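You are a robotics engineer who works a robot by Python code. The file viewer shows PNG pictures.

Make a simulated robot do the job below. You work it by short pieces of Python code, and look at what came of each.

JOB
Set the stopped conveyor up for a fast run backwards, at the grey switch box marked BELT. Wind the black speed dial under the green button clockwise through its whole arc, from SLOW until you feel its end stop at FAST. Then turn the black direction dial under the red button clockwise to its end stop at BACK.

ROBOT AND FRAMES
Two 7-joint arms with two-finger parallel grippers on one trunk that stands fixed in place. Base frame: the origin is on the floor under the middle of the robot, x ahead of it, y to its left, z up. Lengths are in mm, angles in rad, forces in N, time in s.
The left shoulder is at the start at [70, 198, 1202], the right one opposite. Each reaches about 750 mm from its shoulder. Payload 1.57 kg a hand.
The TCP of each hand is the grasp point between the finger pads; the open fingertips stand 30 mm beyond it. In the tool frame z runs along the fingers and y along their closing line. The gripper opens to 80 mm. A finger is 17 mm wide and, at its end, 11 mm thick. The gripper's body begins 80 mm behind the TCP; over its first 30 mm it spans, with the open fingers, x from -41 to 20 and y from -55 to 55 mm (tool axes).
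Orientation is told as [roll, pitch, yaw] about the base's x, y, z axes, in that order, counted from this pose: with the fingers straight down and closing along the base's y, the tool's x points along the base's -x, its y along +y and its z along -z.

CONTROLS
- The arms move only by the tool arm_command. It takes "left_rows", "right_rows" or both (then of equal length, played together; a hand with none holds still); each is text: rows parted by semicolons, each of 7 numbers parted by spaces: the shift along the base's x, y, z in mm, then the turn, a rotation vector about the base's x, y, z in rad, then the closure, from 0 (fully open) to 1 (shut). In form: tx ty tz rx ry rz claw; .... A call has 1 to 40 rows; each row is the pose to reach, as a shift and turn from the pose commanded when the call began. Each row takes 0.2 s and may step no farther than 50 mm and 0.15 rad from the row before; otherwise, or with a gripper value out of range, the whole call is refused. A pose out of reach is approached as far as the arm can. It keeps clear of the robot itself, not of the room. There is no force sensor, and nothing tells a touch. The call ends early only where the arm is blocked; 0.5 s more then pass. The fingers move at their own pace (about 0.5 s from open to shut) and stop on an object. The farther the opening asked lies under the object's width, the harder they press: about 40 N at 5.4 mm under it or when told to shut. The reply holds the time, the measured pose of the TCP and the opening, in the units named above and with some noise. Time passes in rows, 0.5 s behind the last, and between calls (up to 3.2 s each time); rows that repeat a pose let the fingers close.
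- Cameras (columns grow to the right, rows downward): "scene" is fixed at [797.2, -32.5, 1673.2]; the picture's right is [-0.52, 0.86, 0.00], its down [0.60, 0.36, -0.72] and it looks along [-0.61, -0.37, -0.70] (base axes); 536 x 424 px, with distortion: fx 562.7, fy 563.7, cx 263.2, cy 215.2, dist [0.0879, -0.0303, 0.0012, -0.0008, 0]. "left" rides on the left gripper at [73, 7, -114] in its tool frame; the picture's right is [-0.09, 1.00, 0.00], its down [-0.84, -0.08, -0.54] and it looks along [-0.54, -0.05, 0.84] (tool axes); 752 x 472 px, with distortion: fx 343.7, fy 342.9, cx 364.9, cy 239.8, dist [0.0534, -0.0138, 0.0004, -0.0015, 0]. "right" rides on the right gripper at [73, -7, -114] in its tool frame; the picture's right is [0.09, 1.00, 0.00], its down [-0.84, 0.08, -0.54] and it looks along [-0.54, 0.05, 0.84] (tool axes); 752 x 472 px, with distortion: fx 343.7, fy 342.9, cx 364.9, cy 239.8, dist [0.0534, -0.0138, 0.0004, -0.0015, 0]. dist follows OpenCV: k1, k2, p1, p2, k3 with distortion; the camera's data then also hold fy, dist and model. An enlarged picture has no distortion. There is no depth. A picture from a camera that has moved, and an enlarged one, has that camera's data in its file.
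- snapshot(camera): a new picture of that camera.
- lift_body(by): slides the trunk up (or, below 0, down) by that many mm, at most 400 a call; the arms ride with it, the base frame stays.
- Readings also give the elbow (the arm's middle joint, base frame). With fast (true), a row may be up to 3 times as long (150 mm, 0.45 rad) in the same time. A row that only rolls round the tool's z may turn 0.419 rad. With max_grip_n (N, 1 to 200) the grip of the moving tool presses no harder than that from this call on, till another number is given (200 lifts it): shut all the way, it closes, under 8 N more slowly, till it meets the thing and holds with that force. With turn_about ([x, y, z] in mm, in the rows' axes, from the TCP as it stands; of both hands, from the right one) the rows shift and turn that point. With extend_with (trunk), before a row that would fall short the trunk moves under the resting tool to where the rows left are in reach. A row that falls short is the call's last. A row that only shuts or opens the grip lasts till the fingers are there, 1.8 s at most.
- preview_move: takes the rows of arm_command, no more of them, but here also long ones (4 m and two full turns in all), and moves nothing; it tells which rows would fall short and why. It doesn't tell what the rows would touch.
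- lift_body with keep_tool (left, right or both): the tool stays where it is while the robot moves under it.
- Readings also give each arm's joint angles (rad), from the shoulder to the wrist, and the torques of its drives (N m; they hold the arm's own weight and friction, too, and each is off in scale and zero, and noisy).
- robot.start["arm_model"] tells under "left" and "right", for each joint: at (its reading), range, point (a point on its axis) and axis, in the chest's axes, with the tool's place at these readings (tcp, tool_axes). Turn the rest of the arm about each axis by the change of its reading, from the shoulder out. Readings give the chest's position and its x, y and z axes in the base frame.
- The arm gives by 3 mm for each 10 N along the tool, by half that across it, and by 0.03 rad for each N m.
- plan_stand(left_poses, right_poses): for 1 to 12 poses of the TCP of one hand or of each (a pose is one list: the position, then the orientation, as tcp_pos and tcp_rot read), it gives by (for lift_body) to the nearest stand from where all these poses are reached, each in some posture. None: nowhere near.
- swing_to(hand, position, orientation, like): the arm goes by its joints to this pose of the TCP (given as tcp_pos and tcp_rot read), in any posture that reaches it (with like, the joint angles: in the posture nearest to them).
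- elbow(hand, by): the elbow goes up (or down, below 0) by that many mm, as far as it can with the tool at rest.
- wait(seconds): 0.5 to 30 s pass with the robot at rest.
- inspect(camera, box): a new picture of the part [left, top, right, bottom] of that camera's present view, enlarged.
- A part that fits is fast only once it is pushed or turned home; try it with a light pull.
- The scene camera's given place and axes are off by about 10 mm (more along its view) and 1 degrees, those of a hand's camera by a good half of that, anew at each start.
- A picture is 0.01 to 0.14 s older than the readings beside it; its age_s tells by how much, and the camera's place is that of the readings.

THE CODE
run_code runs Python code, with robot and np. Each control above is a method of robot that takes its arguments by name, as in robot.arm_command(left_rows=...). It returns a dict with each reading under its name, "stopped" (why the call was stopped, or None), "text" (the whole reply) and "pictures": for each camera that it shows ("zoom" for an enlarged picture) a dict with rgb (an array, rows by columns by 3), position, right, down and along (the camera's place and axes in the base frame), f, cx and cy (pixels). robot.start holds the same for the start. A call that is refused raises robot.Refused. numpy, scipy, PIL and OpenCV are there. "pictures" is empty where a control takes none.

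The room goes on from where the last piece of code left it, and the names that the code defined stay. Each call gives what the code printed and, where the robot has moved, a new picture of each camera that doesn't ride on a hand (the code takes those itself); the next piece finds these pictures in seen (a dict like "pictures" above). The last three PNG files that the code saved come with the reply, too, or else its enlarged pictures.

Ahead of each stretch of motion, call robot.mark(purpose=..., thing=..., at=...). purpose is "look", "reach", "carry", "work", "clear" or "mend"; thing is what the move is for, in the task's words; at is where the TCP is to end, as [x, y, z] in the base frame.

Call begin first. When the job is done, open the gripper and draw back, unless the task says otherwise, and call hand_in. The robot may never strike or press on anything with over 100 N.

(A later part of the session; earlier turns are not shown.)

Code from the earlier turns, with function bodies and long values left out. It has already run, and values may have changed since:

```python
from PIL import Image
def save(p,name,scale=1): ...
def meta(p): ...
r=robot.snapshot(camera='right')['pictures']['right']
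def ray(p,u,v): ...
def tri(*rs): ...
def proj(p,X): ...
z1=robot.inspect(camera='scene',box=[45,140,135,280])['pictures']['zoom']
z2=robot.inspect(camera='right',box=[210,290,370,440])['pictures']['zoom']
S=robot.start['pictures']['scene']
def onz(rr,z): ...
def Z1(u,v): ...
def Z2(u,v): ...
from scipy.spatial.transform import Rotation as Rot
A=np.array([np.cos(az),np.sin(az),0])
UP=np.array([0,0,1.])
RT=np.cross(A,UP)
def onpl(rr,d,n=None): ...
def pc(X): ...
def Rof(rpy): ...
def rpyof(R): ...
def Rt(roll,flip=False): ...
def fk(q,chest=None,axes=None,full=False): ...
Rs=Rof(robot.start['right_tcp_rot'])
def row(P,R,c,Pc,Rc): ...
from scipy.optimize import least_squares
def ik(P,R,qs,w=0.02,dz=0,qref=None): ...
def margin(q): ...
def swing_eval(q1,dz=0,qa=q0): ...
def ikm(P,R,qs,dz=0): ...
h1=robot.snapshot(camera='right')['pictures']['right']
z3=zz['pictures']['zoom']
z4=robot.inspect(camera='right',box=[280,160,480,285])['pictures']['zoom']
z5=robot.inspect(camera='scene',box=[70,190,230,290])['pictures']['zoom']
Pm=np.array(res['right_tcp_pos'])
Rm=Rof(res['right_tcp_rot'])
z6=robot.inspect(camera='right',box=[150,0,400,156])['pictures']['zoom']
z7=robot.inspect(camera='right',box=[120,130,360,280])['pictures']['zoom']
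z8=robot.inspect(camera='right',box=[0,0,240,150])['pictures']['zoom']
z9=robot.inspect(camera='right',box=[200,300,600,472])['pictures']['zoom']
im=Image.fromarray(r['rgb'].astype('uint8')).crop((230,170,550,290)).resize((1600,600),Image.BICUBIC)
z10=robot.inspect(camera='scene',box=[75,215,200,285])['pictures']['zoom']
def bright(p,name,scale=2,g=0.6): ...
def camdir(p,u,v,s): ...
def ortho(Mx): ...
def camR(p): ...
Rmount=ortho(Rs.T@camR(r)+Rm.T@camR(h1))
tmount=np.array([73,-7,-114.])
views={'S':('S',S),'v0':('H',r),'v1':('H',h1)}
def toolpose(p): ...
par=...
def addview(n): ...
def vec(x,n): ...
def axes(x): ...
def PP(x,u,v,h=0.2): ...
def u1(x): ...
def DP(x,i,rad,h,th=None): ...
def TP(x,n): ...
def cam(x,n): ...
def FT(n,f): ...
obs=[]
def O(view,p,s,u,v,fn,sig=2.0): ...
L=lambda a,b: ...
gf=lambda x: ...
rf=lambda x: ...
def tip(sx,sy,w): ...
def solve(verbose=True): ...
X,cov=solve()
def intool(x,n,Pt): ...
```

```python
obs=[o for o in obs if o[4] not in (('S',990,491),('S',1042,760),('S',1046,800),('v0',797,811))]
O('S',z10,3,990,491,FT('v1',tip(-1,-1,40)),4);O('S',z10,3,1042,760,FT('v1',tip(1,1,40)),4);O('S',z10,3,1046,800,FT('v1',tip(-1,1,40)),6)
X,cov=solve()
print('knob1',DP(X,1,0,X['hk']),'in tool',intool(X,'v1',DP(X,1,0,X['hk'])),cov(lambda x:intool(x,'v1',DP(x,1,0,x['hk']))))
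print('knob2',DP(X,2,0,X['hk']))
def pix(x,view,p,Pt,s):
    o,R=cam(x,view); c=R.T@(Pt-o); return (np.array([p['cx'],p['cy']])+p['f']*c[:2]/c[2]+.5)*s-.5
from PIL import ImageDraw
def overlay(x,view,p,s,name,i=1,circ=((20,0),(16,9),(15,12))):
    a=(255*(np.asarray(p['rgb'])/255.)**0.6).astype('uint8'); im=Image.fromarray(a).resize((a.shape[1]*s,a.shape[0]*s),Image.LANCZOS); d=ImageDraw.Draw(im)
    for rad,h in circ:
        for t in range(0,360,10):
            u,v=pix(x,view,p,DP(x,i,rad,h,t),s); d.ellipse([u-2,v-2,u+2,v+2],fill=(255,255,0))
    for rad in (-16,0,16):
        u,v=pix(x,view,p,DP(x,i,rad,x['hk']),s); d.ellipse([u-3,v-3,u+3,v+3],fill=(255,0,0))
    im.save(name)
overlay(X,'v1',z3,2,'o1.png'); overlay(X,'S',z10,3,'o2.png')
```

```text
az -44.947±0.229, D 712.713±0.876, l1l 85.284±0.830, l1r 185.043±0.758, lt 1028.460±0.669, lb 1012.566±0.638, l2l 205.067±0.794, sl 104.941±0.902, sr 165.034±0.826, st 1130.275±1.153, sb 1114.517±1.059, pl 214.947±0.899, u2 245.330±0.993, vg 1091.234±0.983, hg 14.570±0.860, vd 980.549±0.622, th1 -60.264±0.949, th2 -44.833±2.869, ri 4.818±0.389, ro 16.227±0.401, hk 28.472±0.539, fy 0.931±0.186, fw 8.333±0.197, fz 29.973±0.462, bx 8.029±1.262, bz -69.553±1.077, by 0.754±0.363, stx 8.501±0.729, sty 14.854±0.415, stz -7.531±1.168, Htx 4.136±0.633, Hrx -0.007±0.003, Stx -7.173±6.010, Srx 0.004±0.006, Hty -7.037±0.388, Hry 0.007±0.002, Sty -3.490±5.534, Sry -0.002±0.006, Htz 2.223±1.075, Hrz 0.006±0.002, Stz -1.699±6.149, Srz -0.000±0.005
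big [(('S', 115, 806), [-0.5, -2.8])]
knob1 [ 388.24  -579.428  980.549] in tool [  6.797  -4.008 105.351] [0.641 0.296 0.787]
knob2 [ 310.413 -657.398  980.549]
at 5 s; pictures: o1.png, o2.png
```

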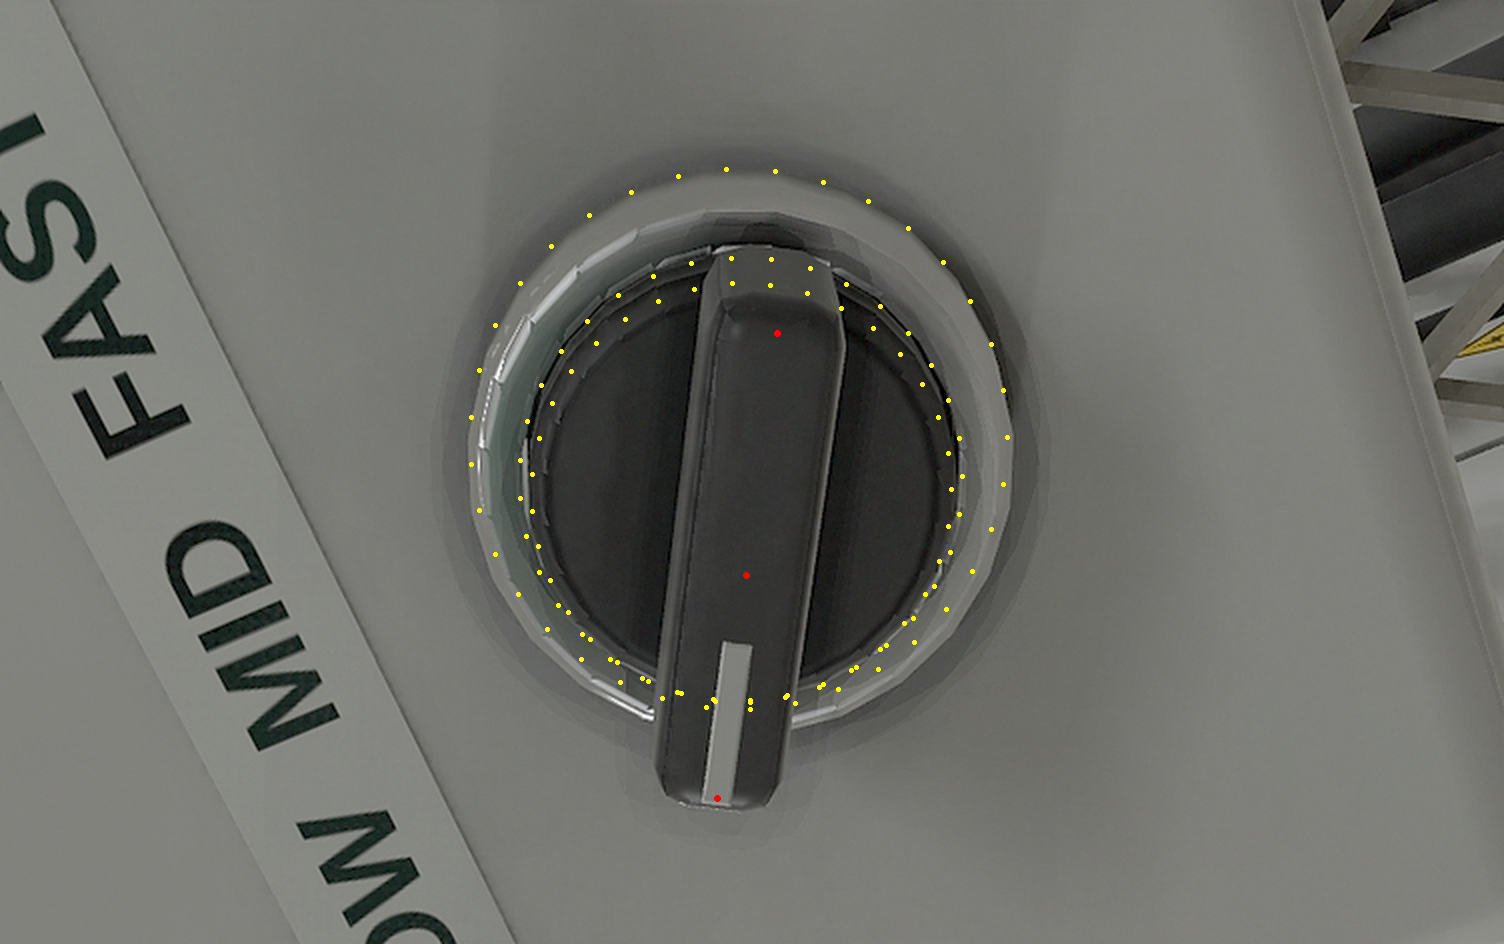

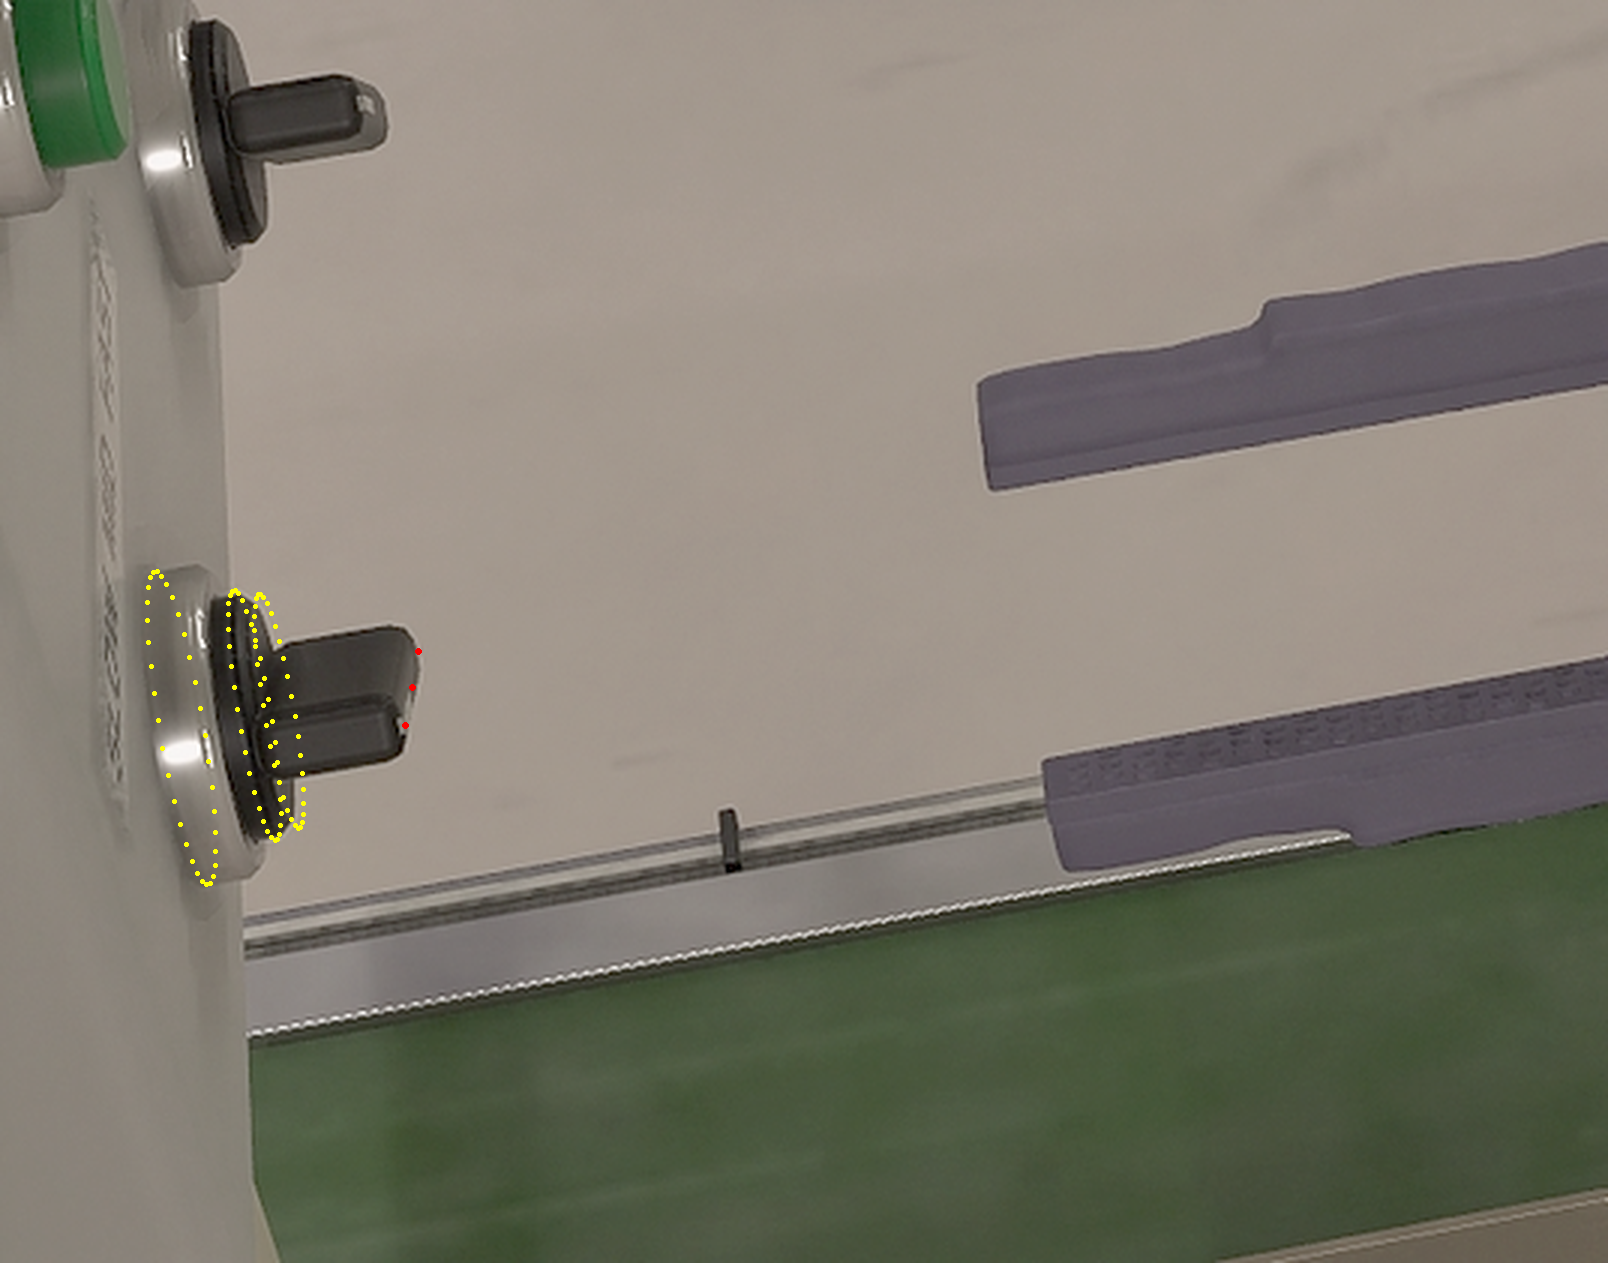

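```python
A,RT=axes(X)[0],axes(X)[1]
A_fit,RT_fit=A.copy(),RT.copy()
az=np.radians(-45.0); A=np.array([np.cos(az),np.sin(az),0]); RT=np.cross(A,UP)   # the fit's reference axes stay as they were
Pcur,Rcur=TP(X,'v1')
G1=DP(X,1,0,44.0); R1=Rt(np.radians(-60))
print(G1,Pcur)
d=G1-Pcur; dl=d-A*(d@A); da=A*(d@A); rv=Rot.from_matrix(R1@Rcur.T).as_rotvec(); print(dl,da,rv)
def fmt(t,rv,c): return ' '.join('%.4f'%v for v in [*t,*rv,c])
fa=[0.1,0.3,0.53,0.73,0.87,0.96,1.0]; fl=[0.25,0.6,0.9,1,1,1,1]; cl=[0.54,0.6,0.66,0.68,0.68,0.68,0.68]
rows=[fmt(dl*b+da*a,rv*b,c) for a,b,c in zip(fa,fl,cl)]
print(robot.preview_move(right_rows=';'.join(rows))['text'])
robot.mark(purpose='reach',thing='black speed dial',at=G1.round(1).tolist())
res=robot.arm_command(right_rows=';'.join(rows))
def show(res):
    P=np.array(res['right_tcp_pos']);R=Rof(res['right_tcp_rot'])
    e=Rot.from_matrix(R@Rt(0).T); 
    ro=np.degrees(np.arctan2(-R[:,0]@RT,-R[:,0]@UP))
    print('t',res['t'],'stopped',res['stopped'],'P',P,'panel',pc(P),'roll %.2f'%ro,'tilt',(R[:,2]-A).round(4),'w',res['right_gripper_width'],'\n q',res['right_joint angles'],'tau',res['right_joint torques'])
    return P,R,ro
show(res); print(pc(G1))
h2=robot.snapshot(camera='right')['pictures']['right']; save(h2,'h2.png',1.5)
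y1=robot.inspect(camera='right',box=[290,130,470,260])['pictures']['zoom']; bright(y1,'y1.png',2)
y2=robot.inspect(camera='scene',box=[70,220,160,290])['pictures']['zoom']; bright(y2,'y2.png',2)
```

```text
[ 377.251 -568.458  980.549] [ 319.035 -499.606  980.268]
[-5.319 -5.319  0.281] [ 63.534 -63.534   0.   ] [ 0.026 -0.027 -0.004]
every row is in reach
t 7.0 stopped None P [ 377.8 -570.4  978.5] panel [136.189 978.5   670.479] roll -59.86 tilt [0.    0.    0.002] w 26.1 
 q [2.897, 1.295, 2.473, 2.047, 2.717, 1.412, -1.663] tau [4.56, -8.69, 3.39, -0.95, -0.53, 0.7, -0.05]
[135.204 980.549 668.717]
at 7 s; pictures: scene, h2.png, y1.png, y2.png
```

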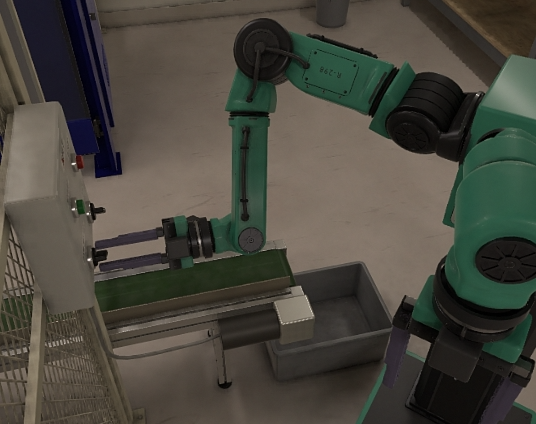

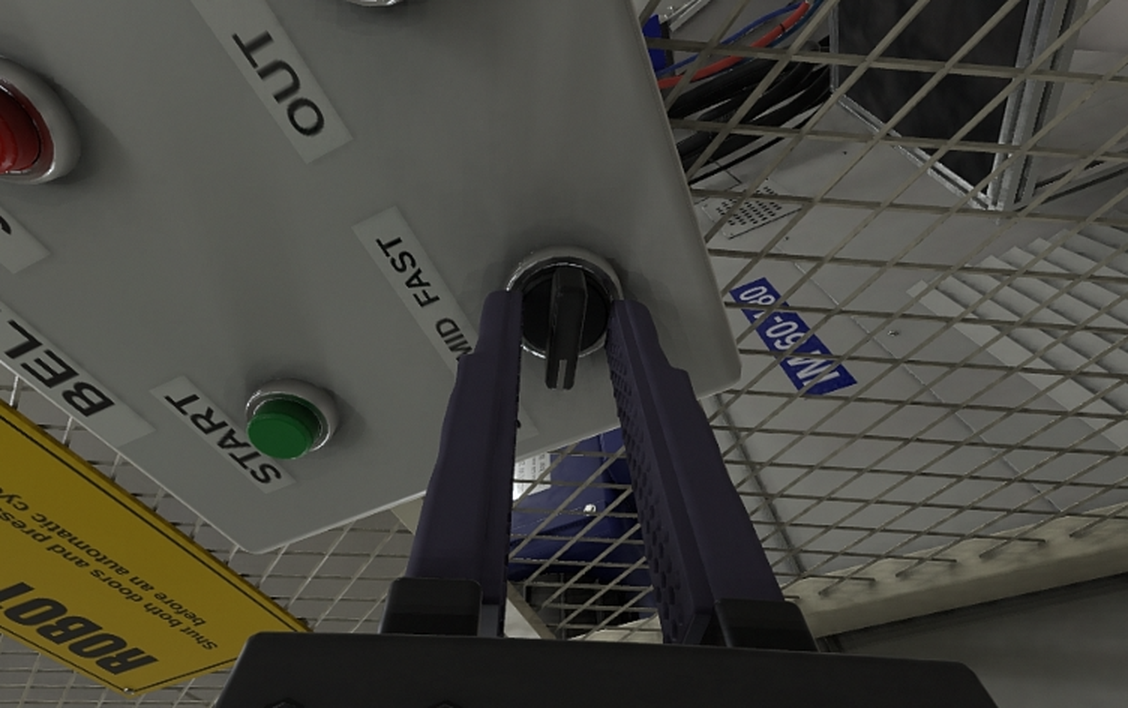

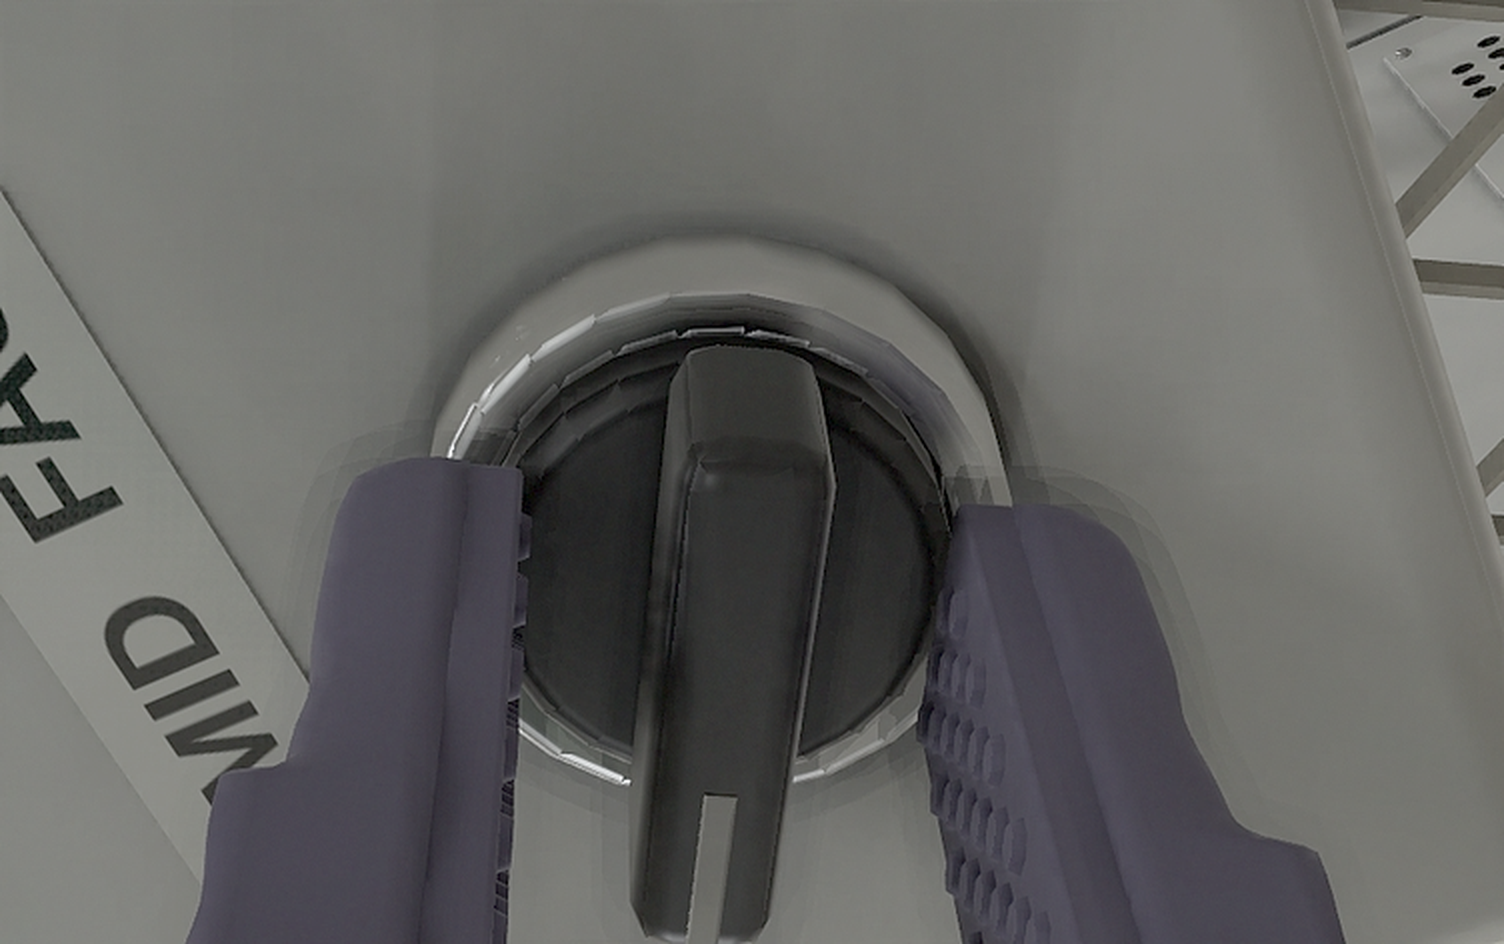

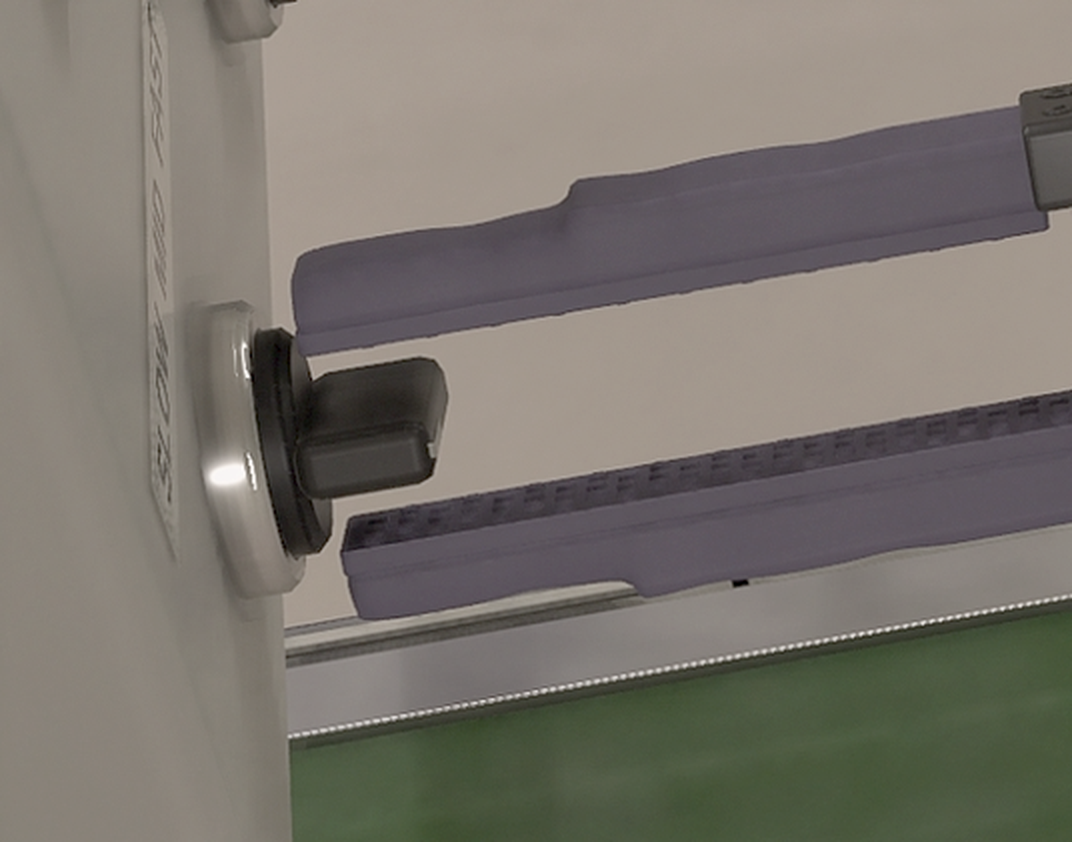

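```python
views['v2']=('H',h2); addview('v2')
for k in 'xyz': par['v2t'+k]=(0,1.0)
def snapc(p,u,v,s):  # predicted check helper
    return u,v
O('v2',y1,2,720,796,lambda x:DP(x,1,x['ri'],x['hk']),2)
O('v2',y1,2,521,469,FT('v2',tip(1,-1,26.1)),3);O('v2',y1,2,961,505,FT('v2',tip(1,1,26.1)),3)
O('v2',h2,1.5,353,225,L('l1r','lt'),1);O('v2',h2,1.5,395,205,L('l1r','lb'),1);O('v2',h2,1.5,307,163,L('l2l','lt'),1);O('v2',h2,1.5,352,140,L('l2l','lb'),1)
O('v2',h2,1.5,150,391,L('sr','st'),1);O('v2',h2,1.5,184,376,L('sr','sb'),1);O('v2',h2,1.5,295,480,L('sl','sb'),1)
O('v2',h2,1.5,279,434,gf,1.5)
O('S',y2,2,301,357,FT('v2',tip(-1,-1,26.1)),4);O('S',y2,2,347,518,FT('v2',tip(1,1,26.1)),4);O('S',y2,2,342,552,FT('v2',tip(-1,1,26.1)),4)
X,cov=solve()
for h in (10.5,20,28.5): print(h,intool(X,'v2',DP(X,1,0,h)))
print(cov(lambda x:intool(x,'v2',DP(x,1,0,20))),vec(X,'v2t'),vec(X,'v1t'),pc(TP(X,'v2')[0]),pc(toolpose(h2)[0]),pc(DP(X,1,0,44)))
overlay(X,'v2',y1,2,'o1.png',circ=((20,0),(15.5,10.5)))
```

```text
az -44.960±0.216, D 712.939±0.783, l1l 85.165±0.739, l1r 185.043±0.654, lt 1028.059±0.609, lb 1012.328±0.580, l2l 205.024±0.686, sl 105.048±0.809, sr 164.885±0.725, st 1129.924±1.049, sb 1114.237±0.965, pl 214.914±0.790, u2 245.406±0.887, vg 1090.967±0.856, hg 14.092±0.733, vd 980.242±0.571, th1 -60.198±0.907, th2 -44.905±2.766, ri 4.842±0.365, ro 16.216±0.373, hk 28.666±0.484, fy 0.926±0.131, fw 8.290±0.190, fz 29.982±0.454, bx 7.932±1.214, bz -69.576±0.985, by 0.791±0.353, stx 8.482±0.682, sty 14.894±0.388, stz -7.528±1.082, Htx 4.160±0.564, Hrx -0.007±0.003, Stx -4.459±5.486, Srx 0.006±0.005, Hty -7.117±0.369, Hry 0.008±0.002, Sty -5.039±5.218, Sry 0.001±0.006, Htz 2.107±0.929, Hrz 0.006±0.002, Stz -1.994±5.317, Srz -0.002±0.005
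big [(('S', 115, 806), [-0.5, -2.9]), (('v2', 295, 480), [2.1, 1.4])]
10.5 [-0.059 -0.507 32.68 ]
20 [-0.068 -0.545 23.181]
28.5 [-0.076 -0.579 14.681]
[0.415 0.168 0.627] [-0.56   0.309  1.082] [ 0.141  0.001 -0.157] [134.892 979.646 669.765] [134.715 978.564 670.379] [135.135 980.242 668.943]
at 7 s; pictures: o1.png
```

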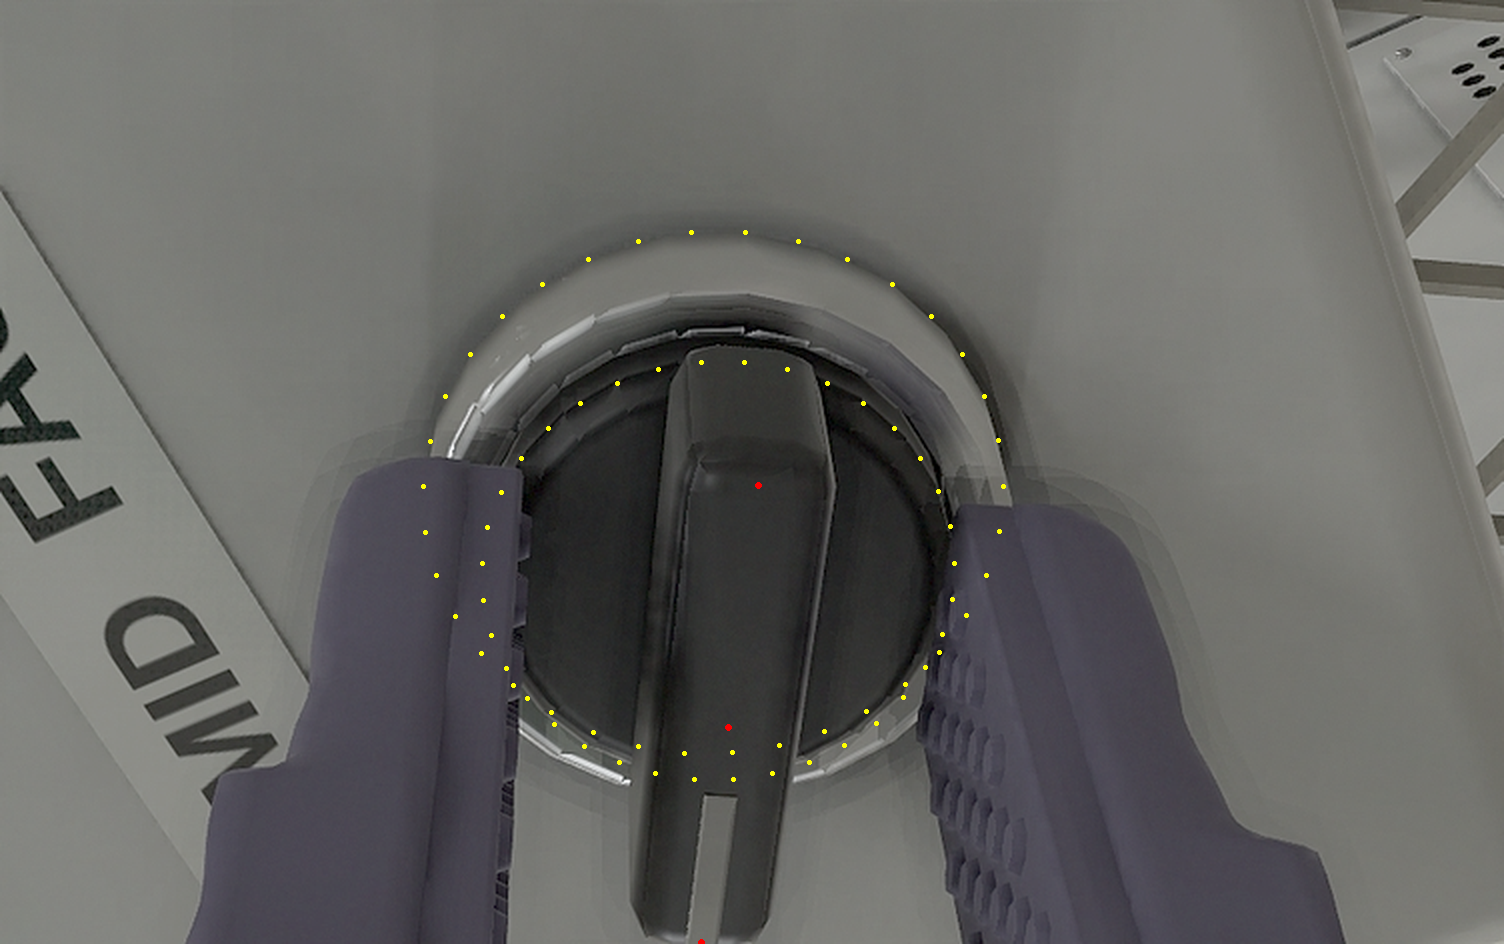

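```python
robot.mark(purpose='work',thing='black speed dial',at=G1.round(1).tolist())
def turnrows(deg,fr,c=1.0,t=np.zeros(3)): return ';'.join(fmt(t*f,A*np.radians(deg)*f,c) for f in fr)
def ease(n,edge=(0.4,0.8)):
    w=np.r_[edge,np.ones(n-2*len(edge)),edge[::-1]]; return np.cumsum(w)/w.sum()
print(robot.preview_move(right_rows=turnrows(130,ease(16)))['text'])
res=robot.arm_command(right_rows=fmt([0,0,0],[0,0,0],1.0),max_grip_n=20); show(res)
y3=robot.inspect(camera='right',box=[290,150,470,280])['pictures']['zoom']; bright(y3,'y3.png',1)
if 6<res['right_gripper_width']<14:
    res=robot.arm_command(right_rows=turnrows(108,ease(15))); show(res)
    h3=robot.snapshot(camera='right')['pictures']['right']; save(h3,'h3.png',1.5)
    y4=robot.inspect(camera='right',box=[290,150,470,280])['pictures']['zoom']; bright(y4,'y4.png',1)
```

```text
every row is in reach
t 8.2 stopped None P [ 379.4 -568.5  980. ] panel [133.714 980.    670.267] roll -59.86 tilt [-0.    -0.    -0.002] w 9.0 
 q [2.899, 1.29, 2.471, 2.049, 2.723, 1.41, -1.66] tau [3.71, -8.63, 3.05, -1.39, -0.31, 0.7, -0.05]
t 11.6 stopped None P [ 379.3 -568.6  979.9] panel [133.855 979.9   670.267] roll 48.58 tilt [ 0.001  0.001 -0.001] w 9.1 
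 q [2.902, 1.293, 2.468, 2.049, 2.719, 1.41, 0.227] tau [3.08, -7.17, 2.38, -0.03, -0.1, 0.07, 0.0]
at 12 s; pictures: scene, y3.png, h3.png, y4.png
```

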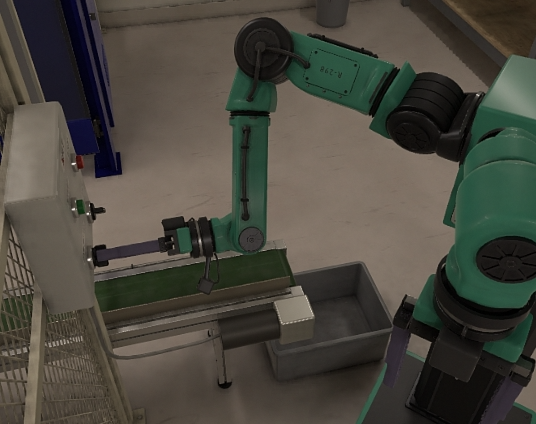

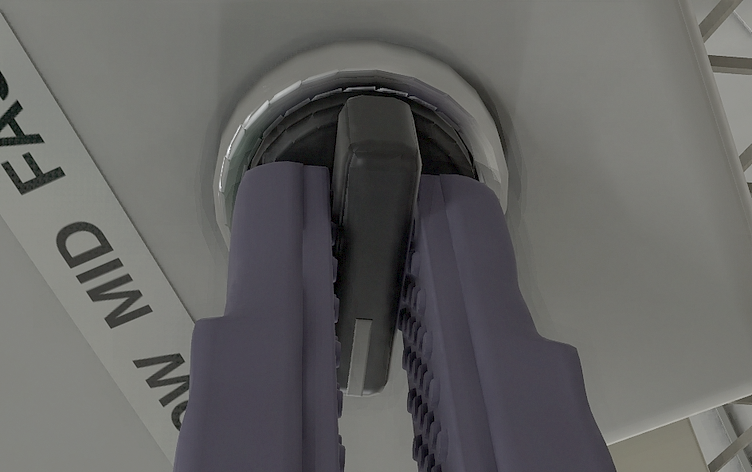

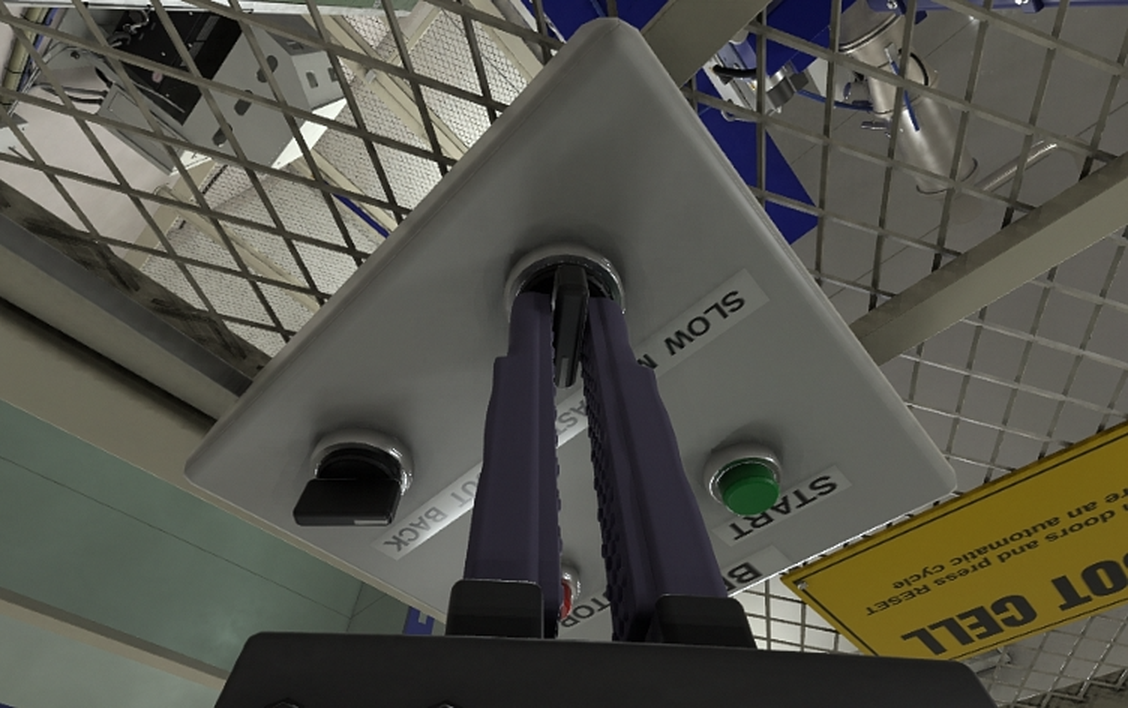

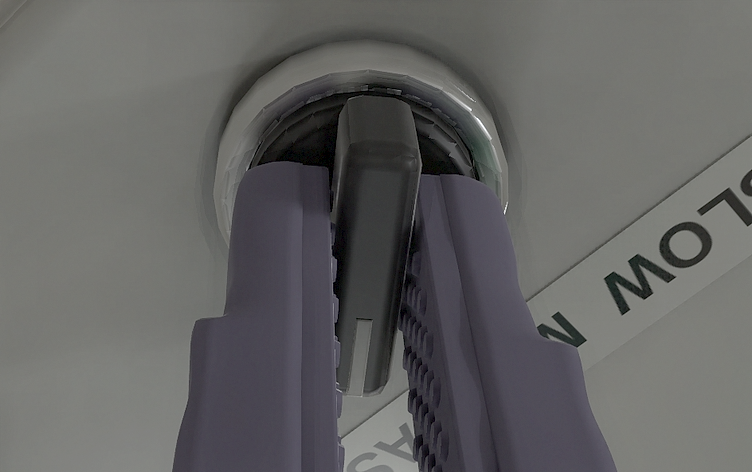

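```python
res=robot.arm_command(right_rows=turnrows(15.5,[0.3,0.6,0.83,1.0])); show(res)
y5=robot.inspect(camera='right',box=[290,150,470,280])['pictures']['zoom']; bright(y5,'y5.png',1)
h4=robot.snapshot(camera='right')['pictures']['right']; save(h4,'h4.png',1.5)
def markang(p):
    g=np.asarray(p['rgb']).astype(float).mean(2); xs=[];ys=[]
    for v in range(326,386):
        seg=g[v,345:378]; t=(seg.max()+np.percentile(seg,20))/2; w=np.clip(seg-t,0,None); xs.append(345+(w*np.arange(len(seg))).sum()/w.sum()); ys.append(v)
    k,b=np.polyfit(ys,xs,1); return round(np.degrees(np.arctan(k)),2),round(k*356+b,2)
print(markang(y3),markang(y4),markang(y5))
```

```text
t 13.1 stopped None P [ 379.3 -568.5  979.8] panel [133.785 979.8   670.196] roll 62.96 tilt [ 0.002  0.002 -0.003] w 10.1 
 q [2.944, 1.297, 2.431, 2.054, 2.71, 1.405, 0.476] tau [3.66, -7.22, 2.7, -0.64, -0.05, 0.49, 0.38]
(np.float64(-8.44), np.float64(357.55)) (np.float64(-6.88), np.float64(360.01)) (np.float64(-3.82), np.float64(364.58))
at 13 s; pictures: scene, y5.png, h4.png
```

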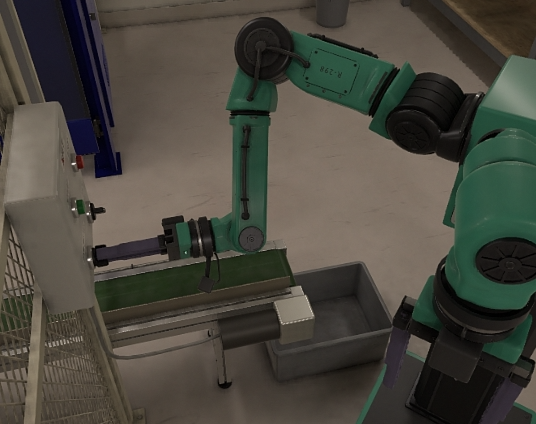

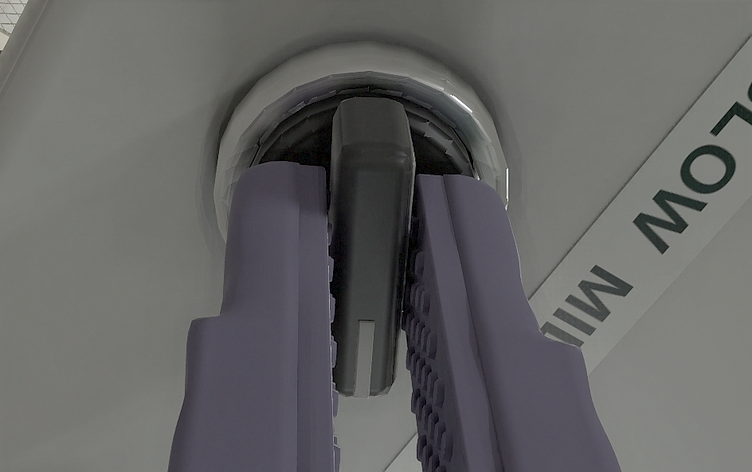

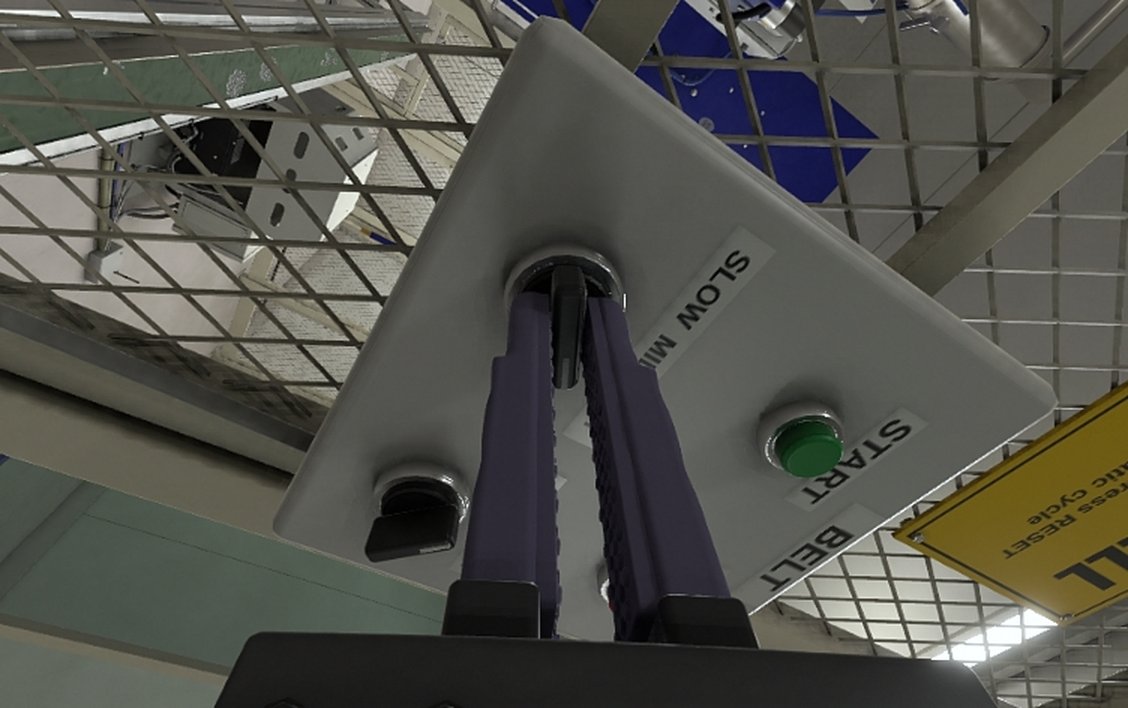

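```python
y6=robot.inspect(camera='right',box=[215,285,345,390])['pictures']['zoom']; bright(y6,'y6.png',2)
y7=robot.inspect(camera='right',box=[400,130,660,400])['pictures']['zoom']; bright(y7,'y7.png',2)
im=Image.fromarray(h3['rgb'].astype('uint8')).crop((180,270,340,390)).resize((1280,960),Image.BICUBIC); im=Image.fromarray((255*(np.asarray(im)/255.)**0.6).astype('uint8')); im.save('h3c.png')
```

```text
at 13 s; pictures: y6.png, y7.png, h3c.png
```

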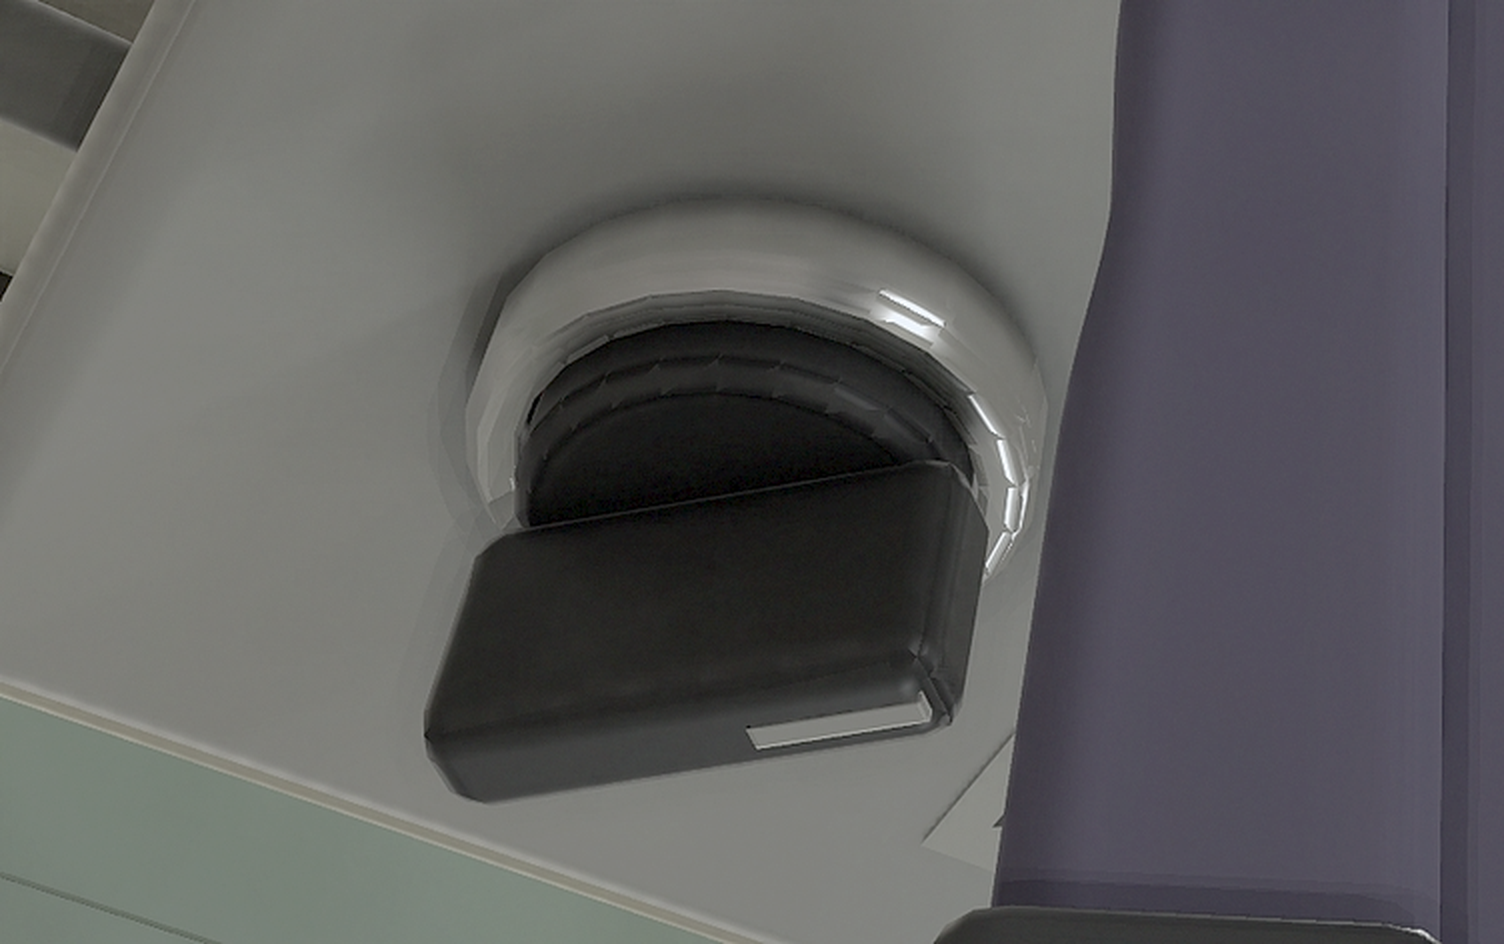

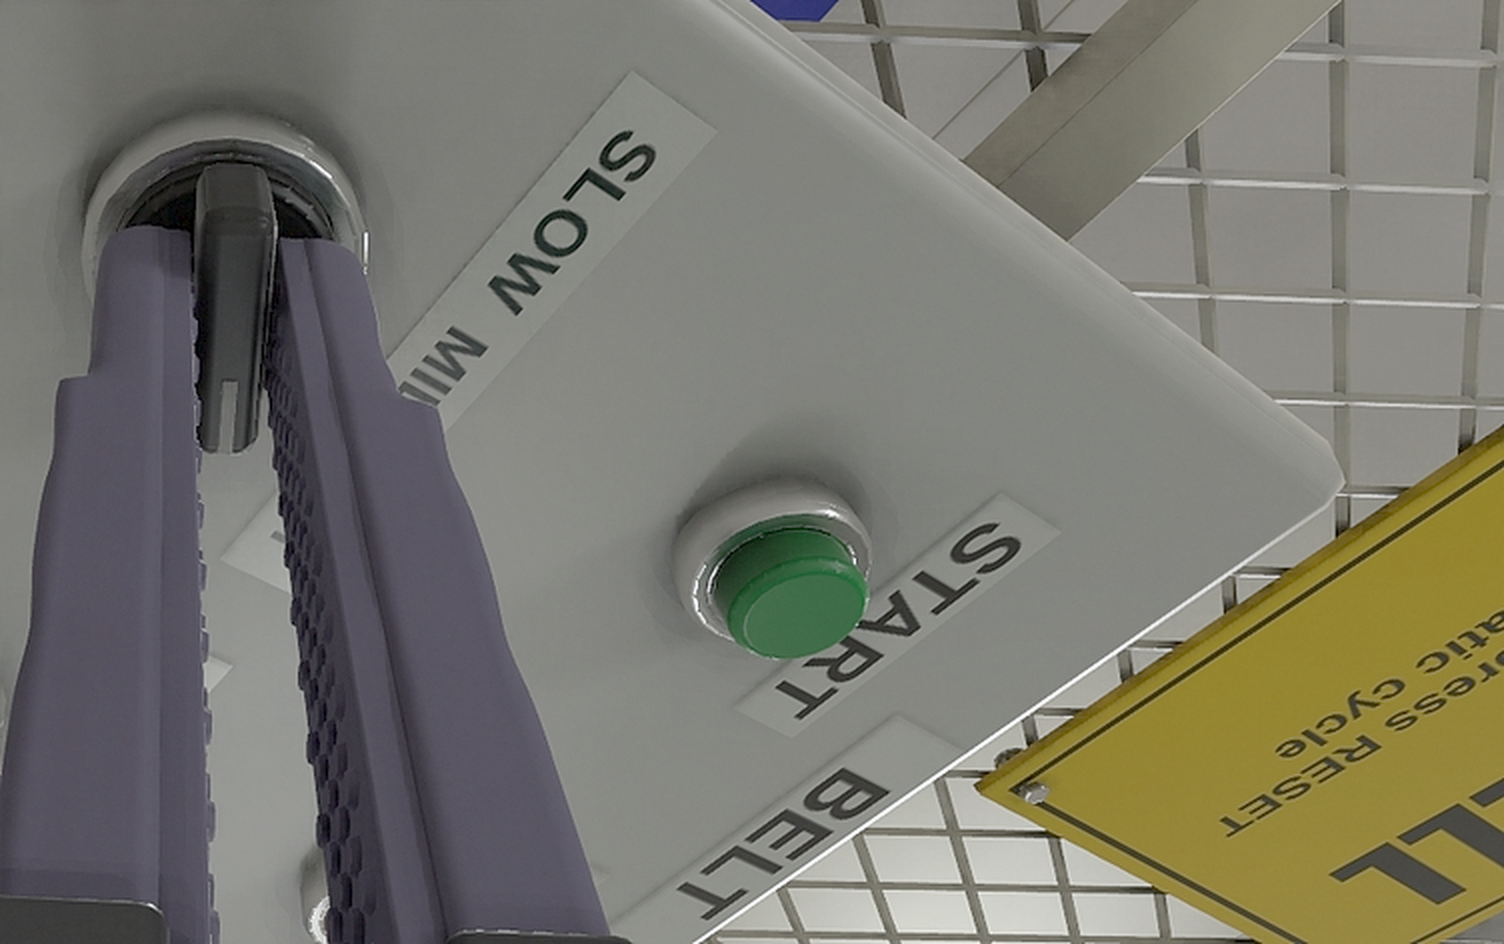

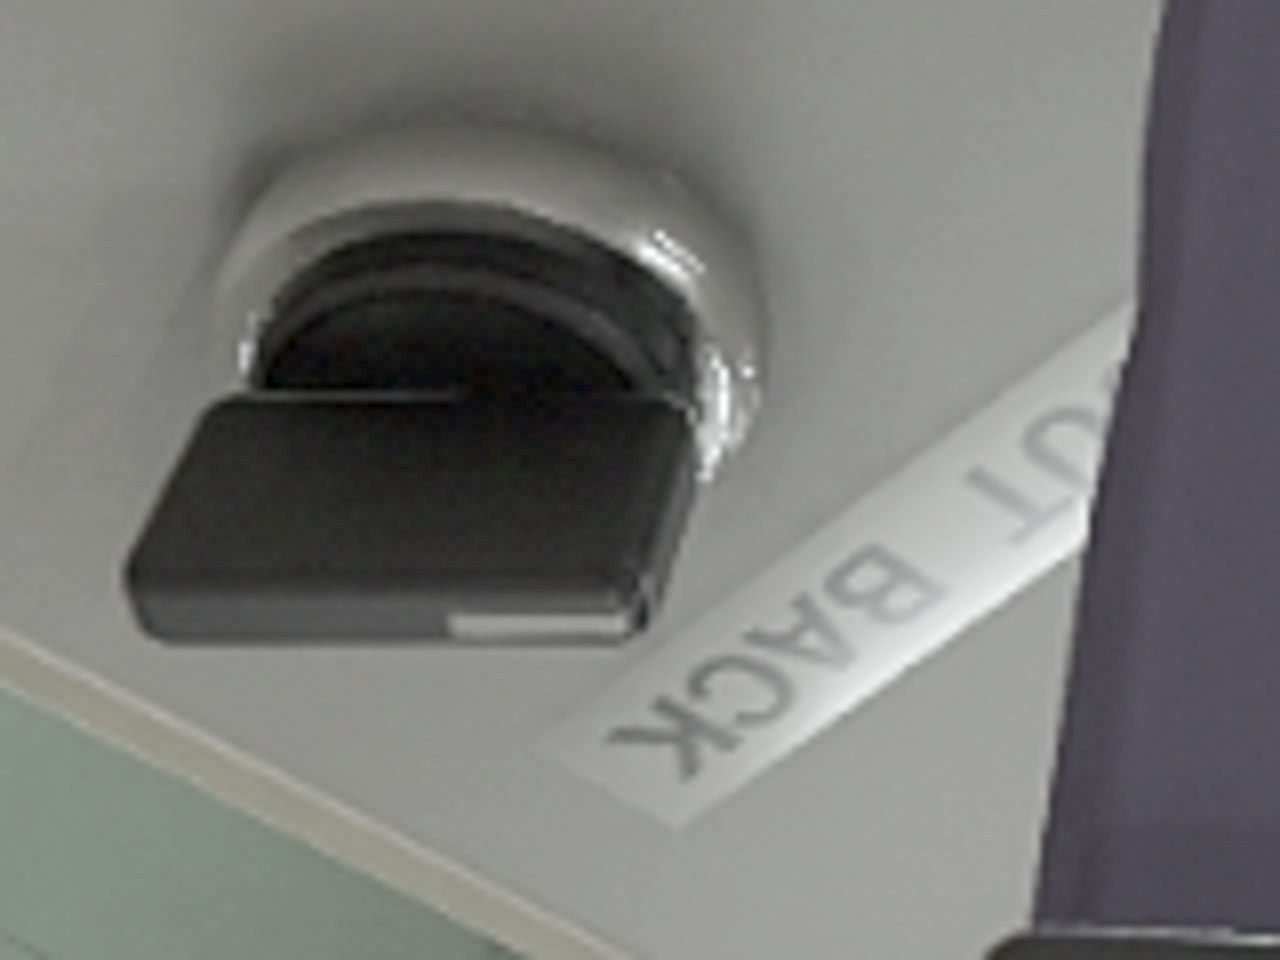

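```python
views['v4']=('H',h4); addview('v4')
for k in 'xyz': par['v4t'+k]=(0,0.8)
par['th1e']=(60,20); par['l2r']=(285,20)
O('v4',y7,2,634,69,L('l1l','lb'));O('v4',y7,2,717,129,L('l1l','lt'));O('v4',y7,2,220,558,L('l1r','lb'))
O('v4',y7,2,1001,491,L('sl','sb'));O('v4',y7,2,1060,531,L('sl','st'));O('v4',y7,2,733,707,L('sr','sb'));O('v4',y7,2,791,739,L('sr','st'))
O('v4',y7,2,801,615,gf,3);O('v4',y7,2,234,667,L('l2l','lt'),3)
O('v4',y6,2,752,739,lambda x:DP(x,2,x['ri'],x['hk']),3);O('v4',y6,2,925,710,lambda x:DP(x,2,x['ro'],x['hk']),3)
O('v4',y6,2,921,844,L('l2r','lb'),4)
O('v4',y5,1,366,320.5,lambda x:DP(x,1,x['ri'],x['hk'],x['th1e']),1);O('v4',y5,1,362,394,lambda x:DP(x,1,x['ro'],x['hk'],x['th1e']),1.5)
X,cov=solve()
print('axis offset',intool(X,'v4',DP(X,1,0,20)),'tool',pc(TP(X,'v4')[0]),'G2',pc(DP(X,2,0,43.5)))
overlay(X,'v4',y6,2,'o1.png',i=2,circ=((20,0),(15.5,10.5)))
```

```text
az -45.043±0.131, D 713.095±0.704, l1l 85.418±0.518, l1r 185.463±0.478, lt 1027.610±0.502, lb 1011.862±0.474, l2l 205.477±0.516, sl 105.497±0.529, sr 165.389±0.496, st 1129.480±0.870, sb 1113.785±0.801, pl 215.435±0.592, u2 245.804±0.734, vg 1090.471±0.760, hg 14.413±0.625, vd 979.721±0.467, th1 -60.075±0.826, th2 -44.592±1.266, ri 5.012±0.211, ro 16.367±0.225, hk 28.722±0.349, fy 0.982±0.123, fw 8.308±0.184, fz 29.840±0.445, bx 7.523±1.086, bz -69.929±0.905, by 0.882±0.329, stx 8.422±0.660, sty 14.988±0.377, stz -7.839±1.059, Htx 3.976±0.487, Hrx -0.004±0.002, Stx -4.352±4.721, Srx 0.006±0.005, Hty -7.225±0.285, Hry 0.009±0.002, Sty -4.587±4.649, Sry 0.001±0.005, Htz 1.352±0.812, Hrz 0.007±0.001, Stz -2.056±5.000, Srz -0.001±0.004, th1e 59.478±0.973, l2r 285.063±1.039
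big [(('S', 115, 806), [-0.6, -2.8]), (('v2', 295, 480), [2.1, 1.4]), (('v2', 279, 434), [-0.4, 2.1])]
axis offset [ 0.5   -0.096 23.511] tool [135.892 980.08  669.582] G2 [245.772 979.721 669.509]
at 13 s; pictures: o1.png
```

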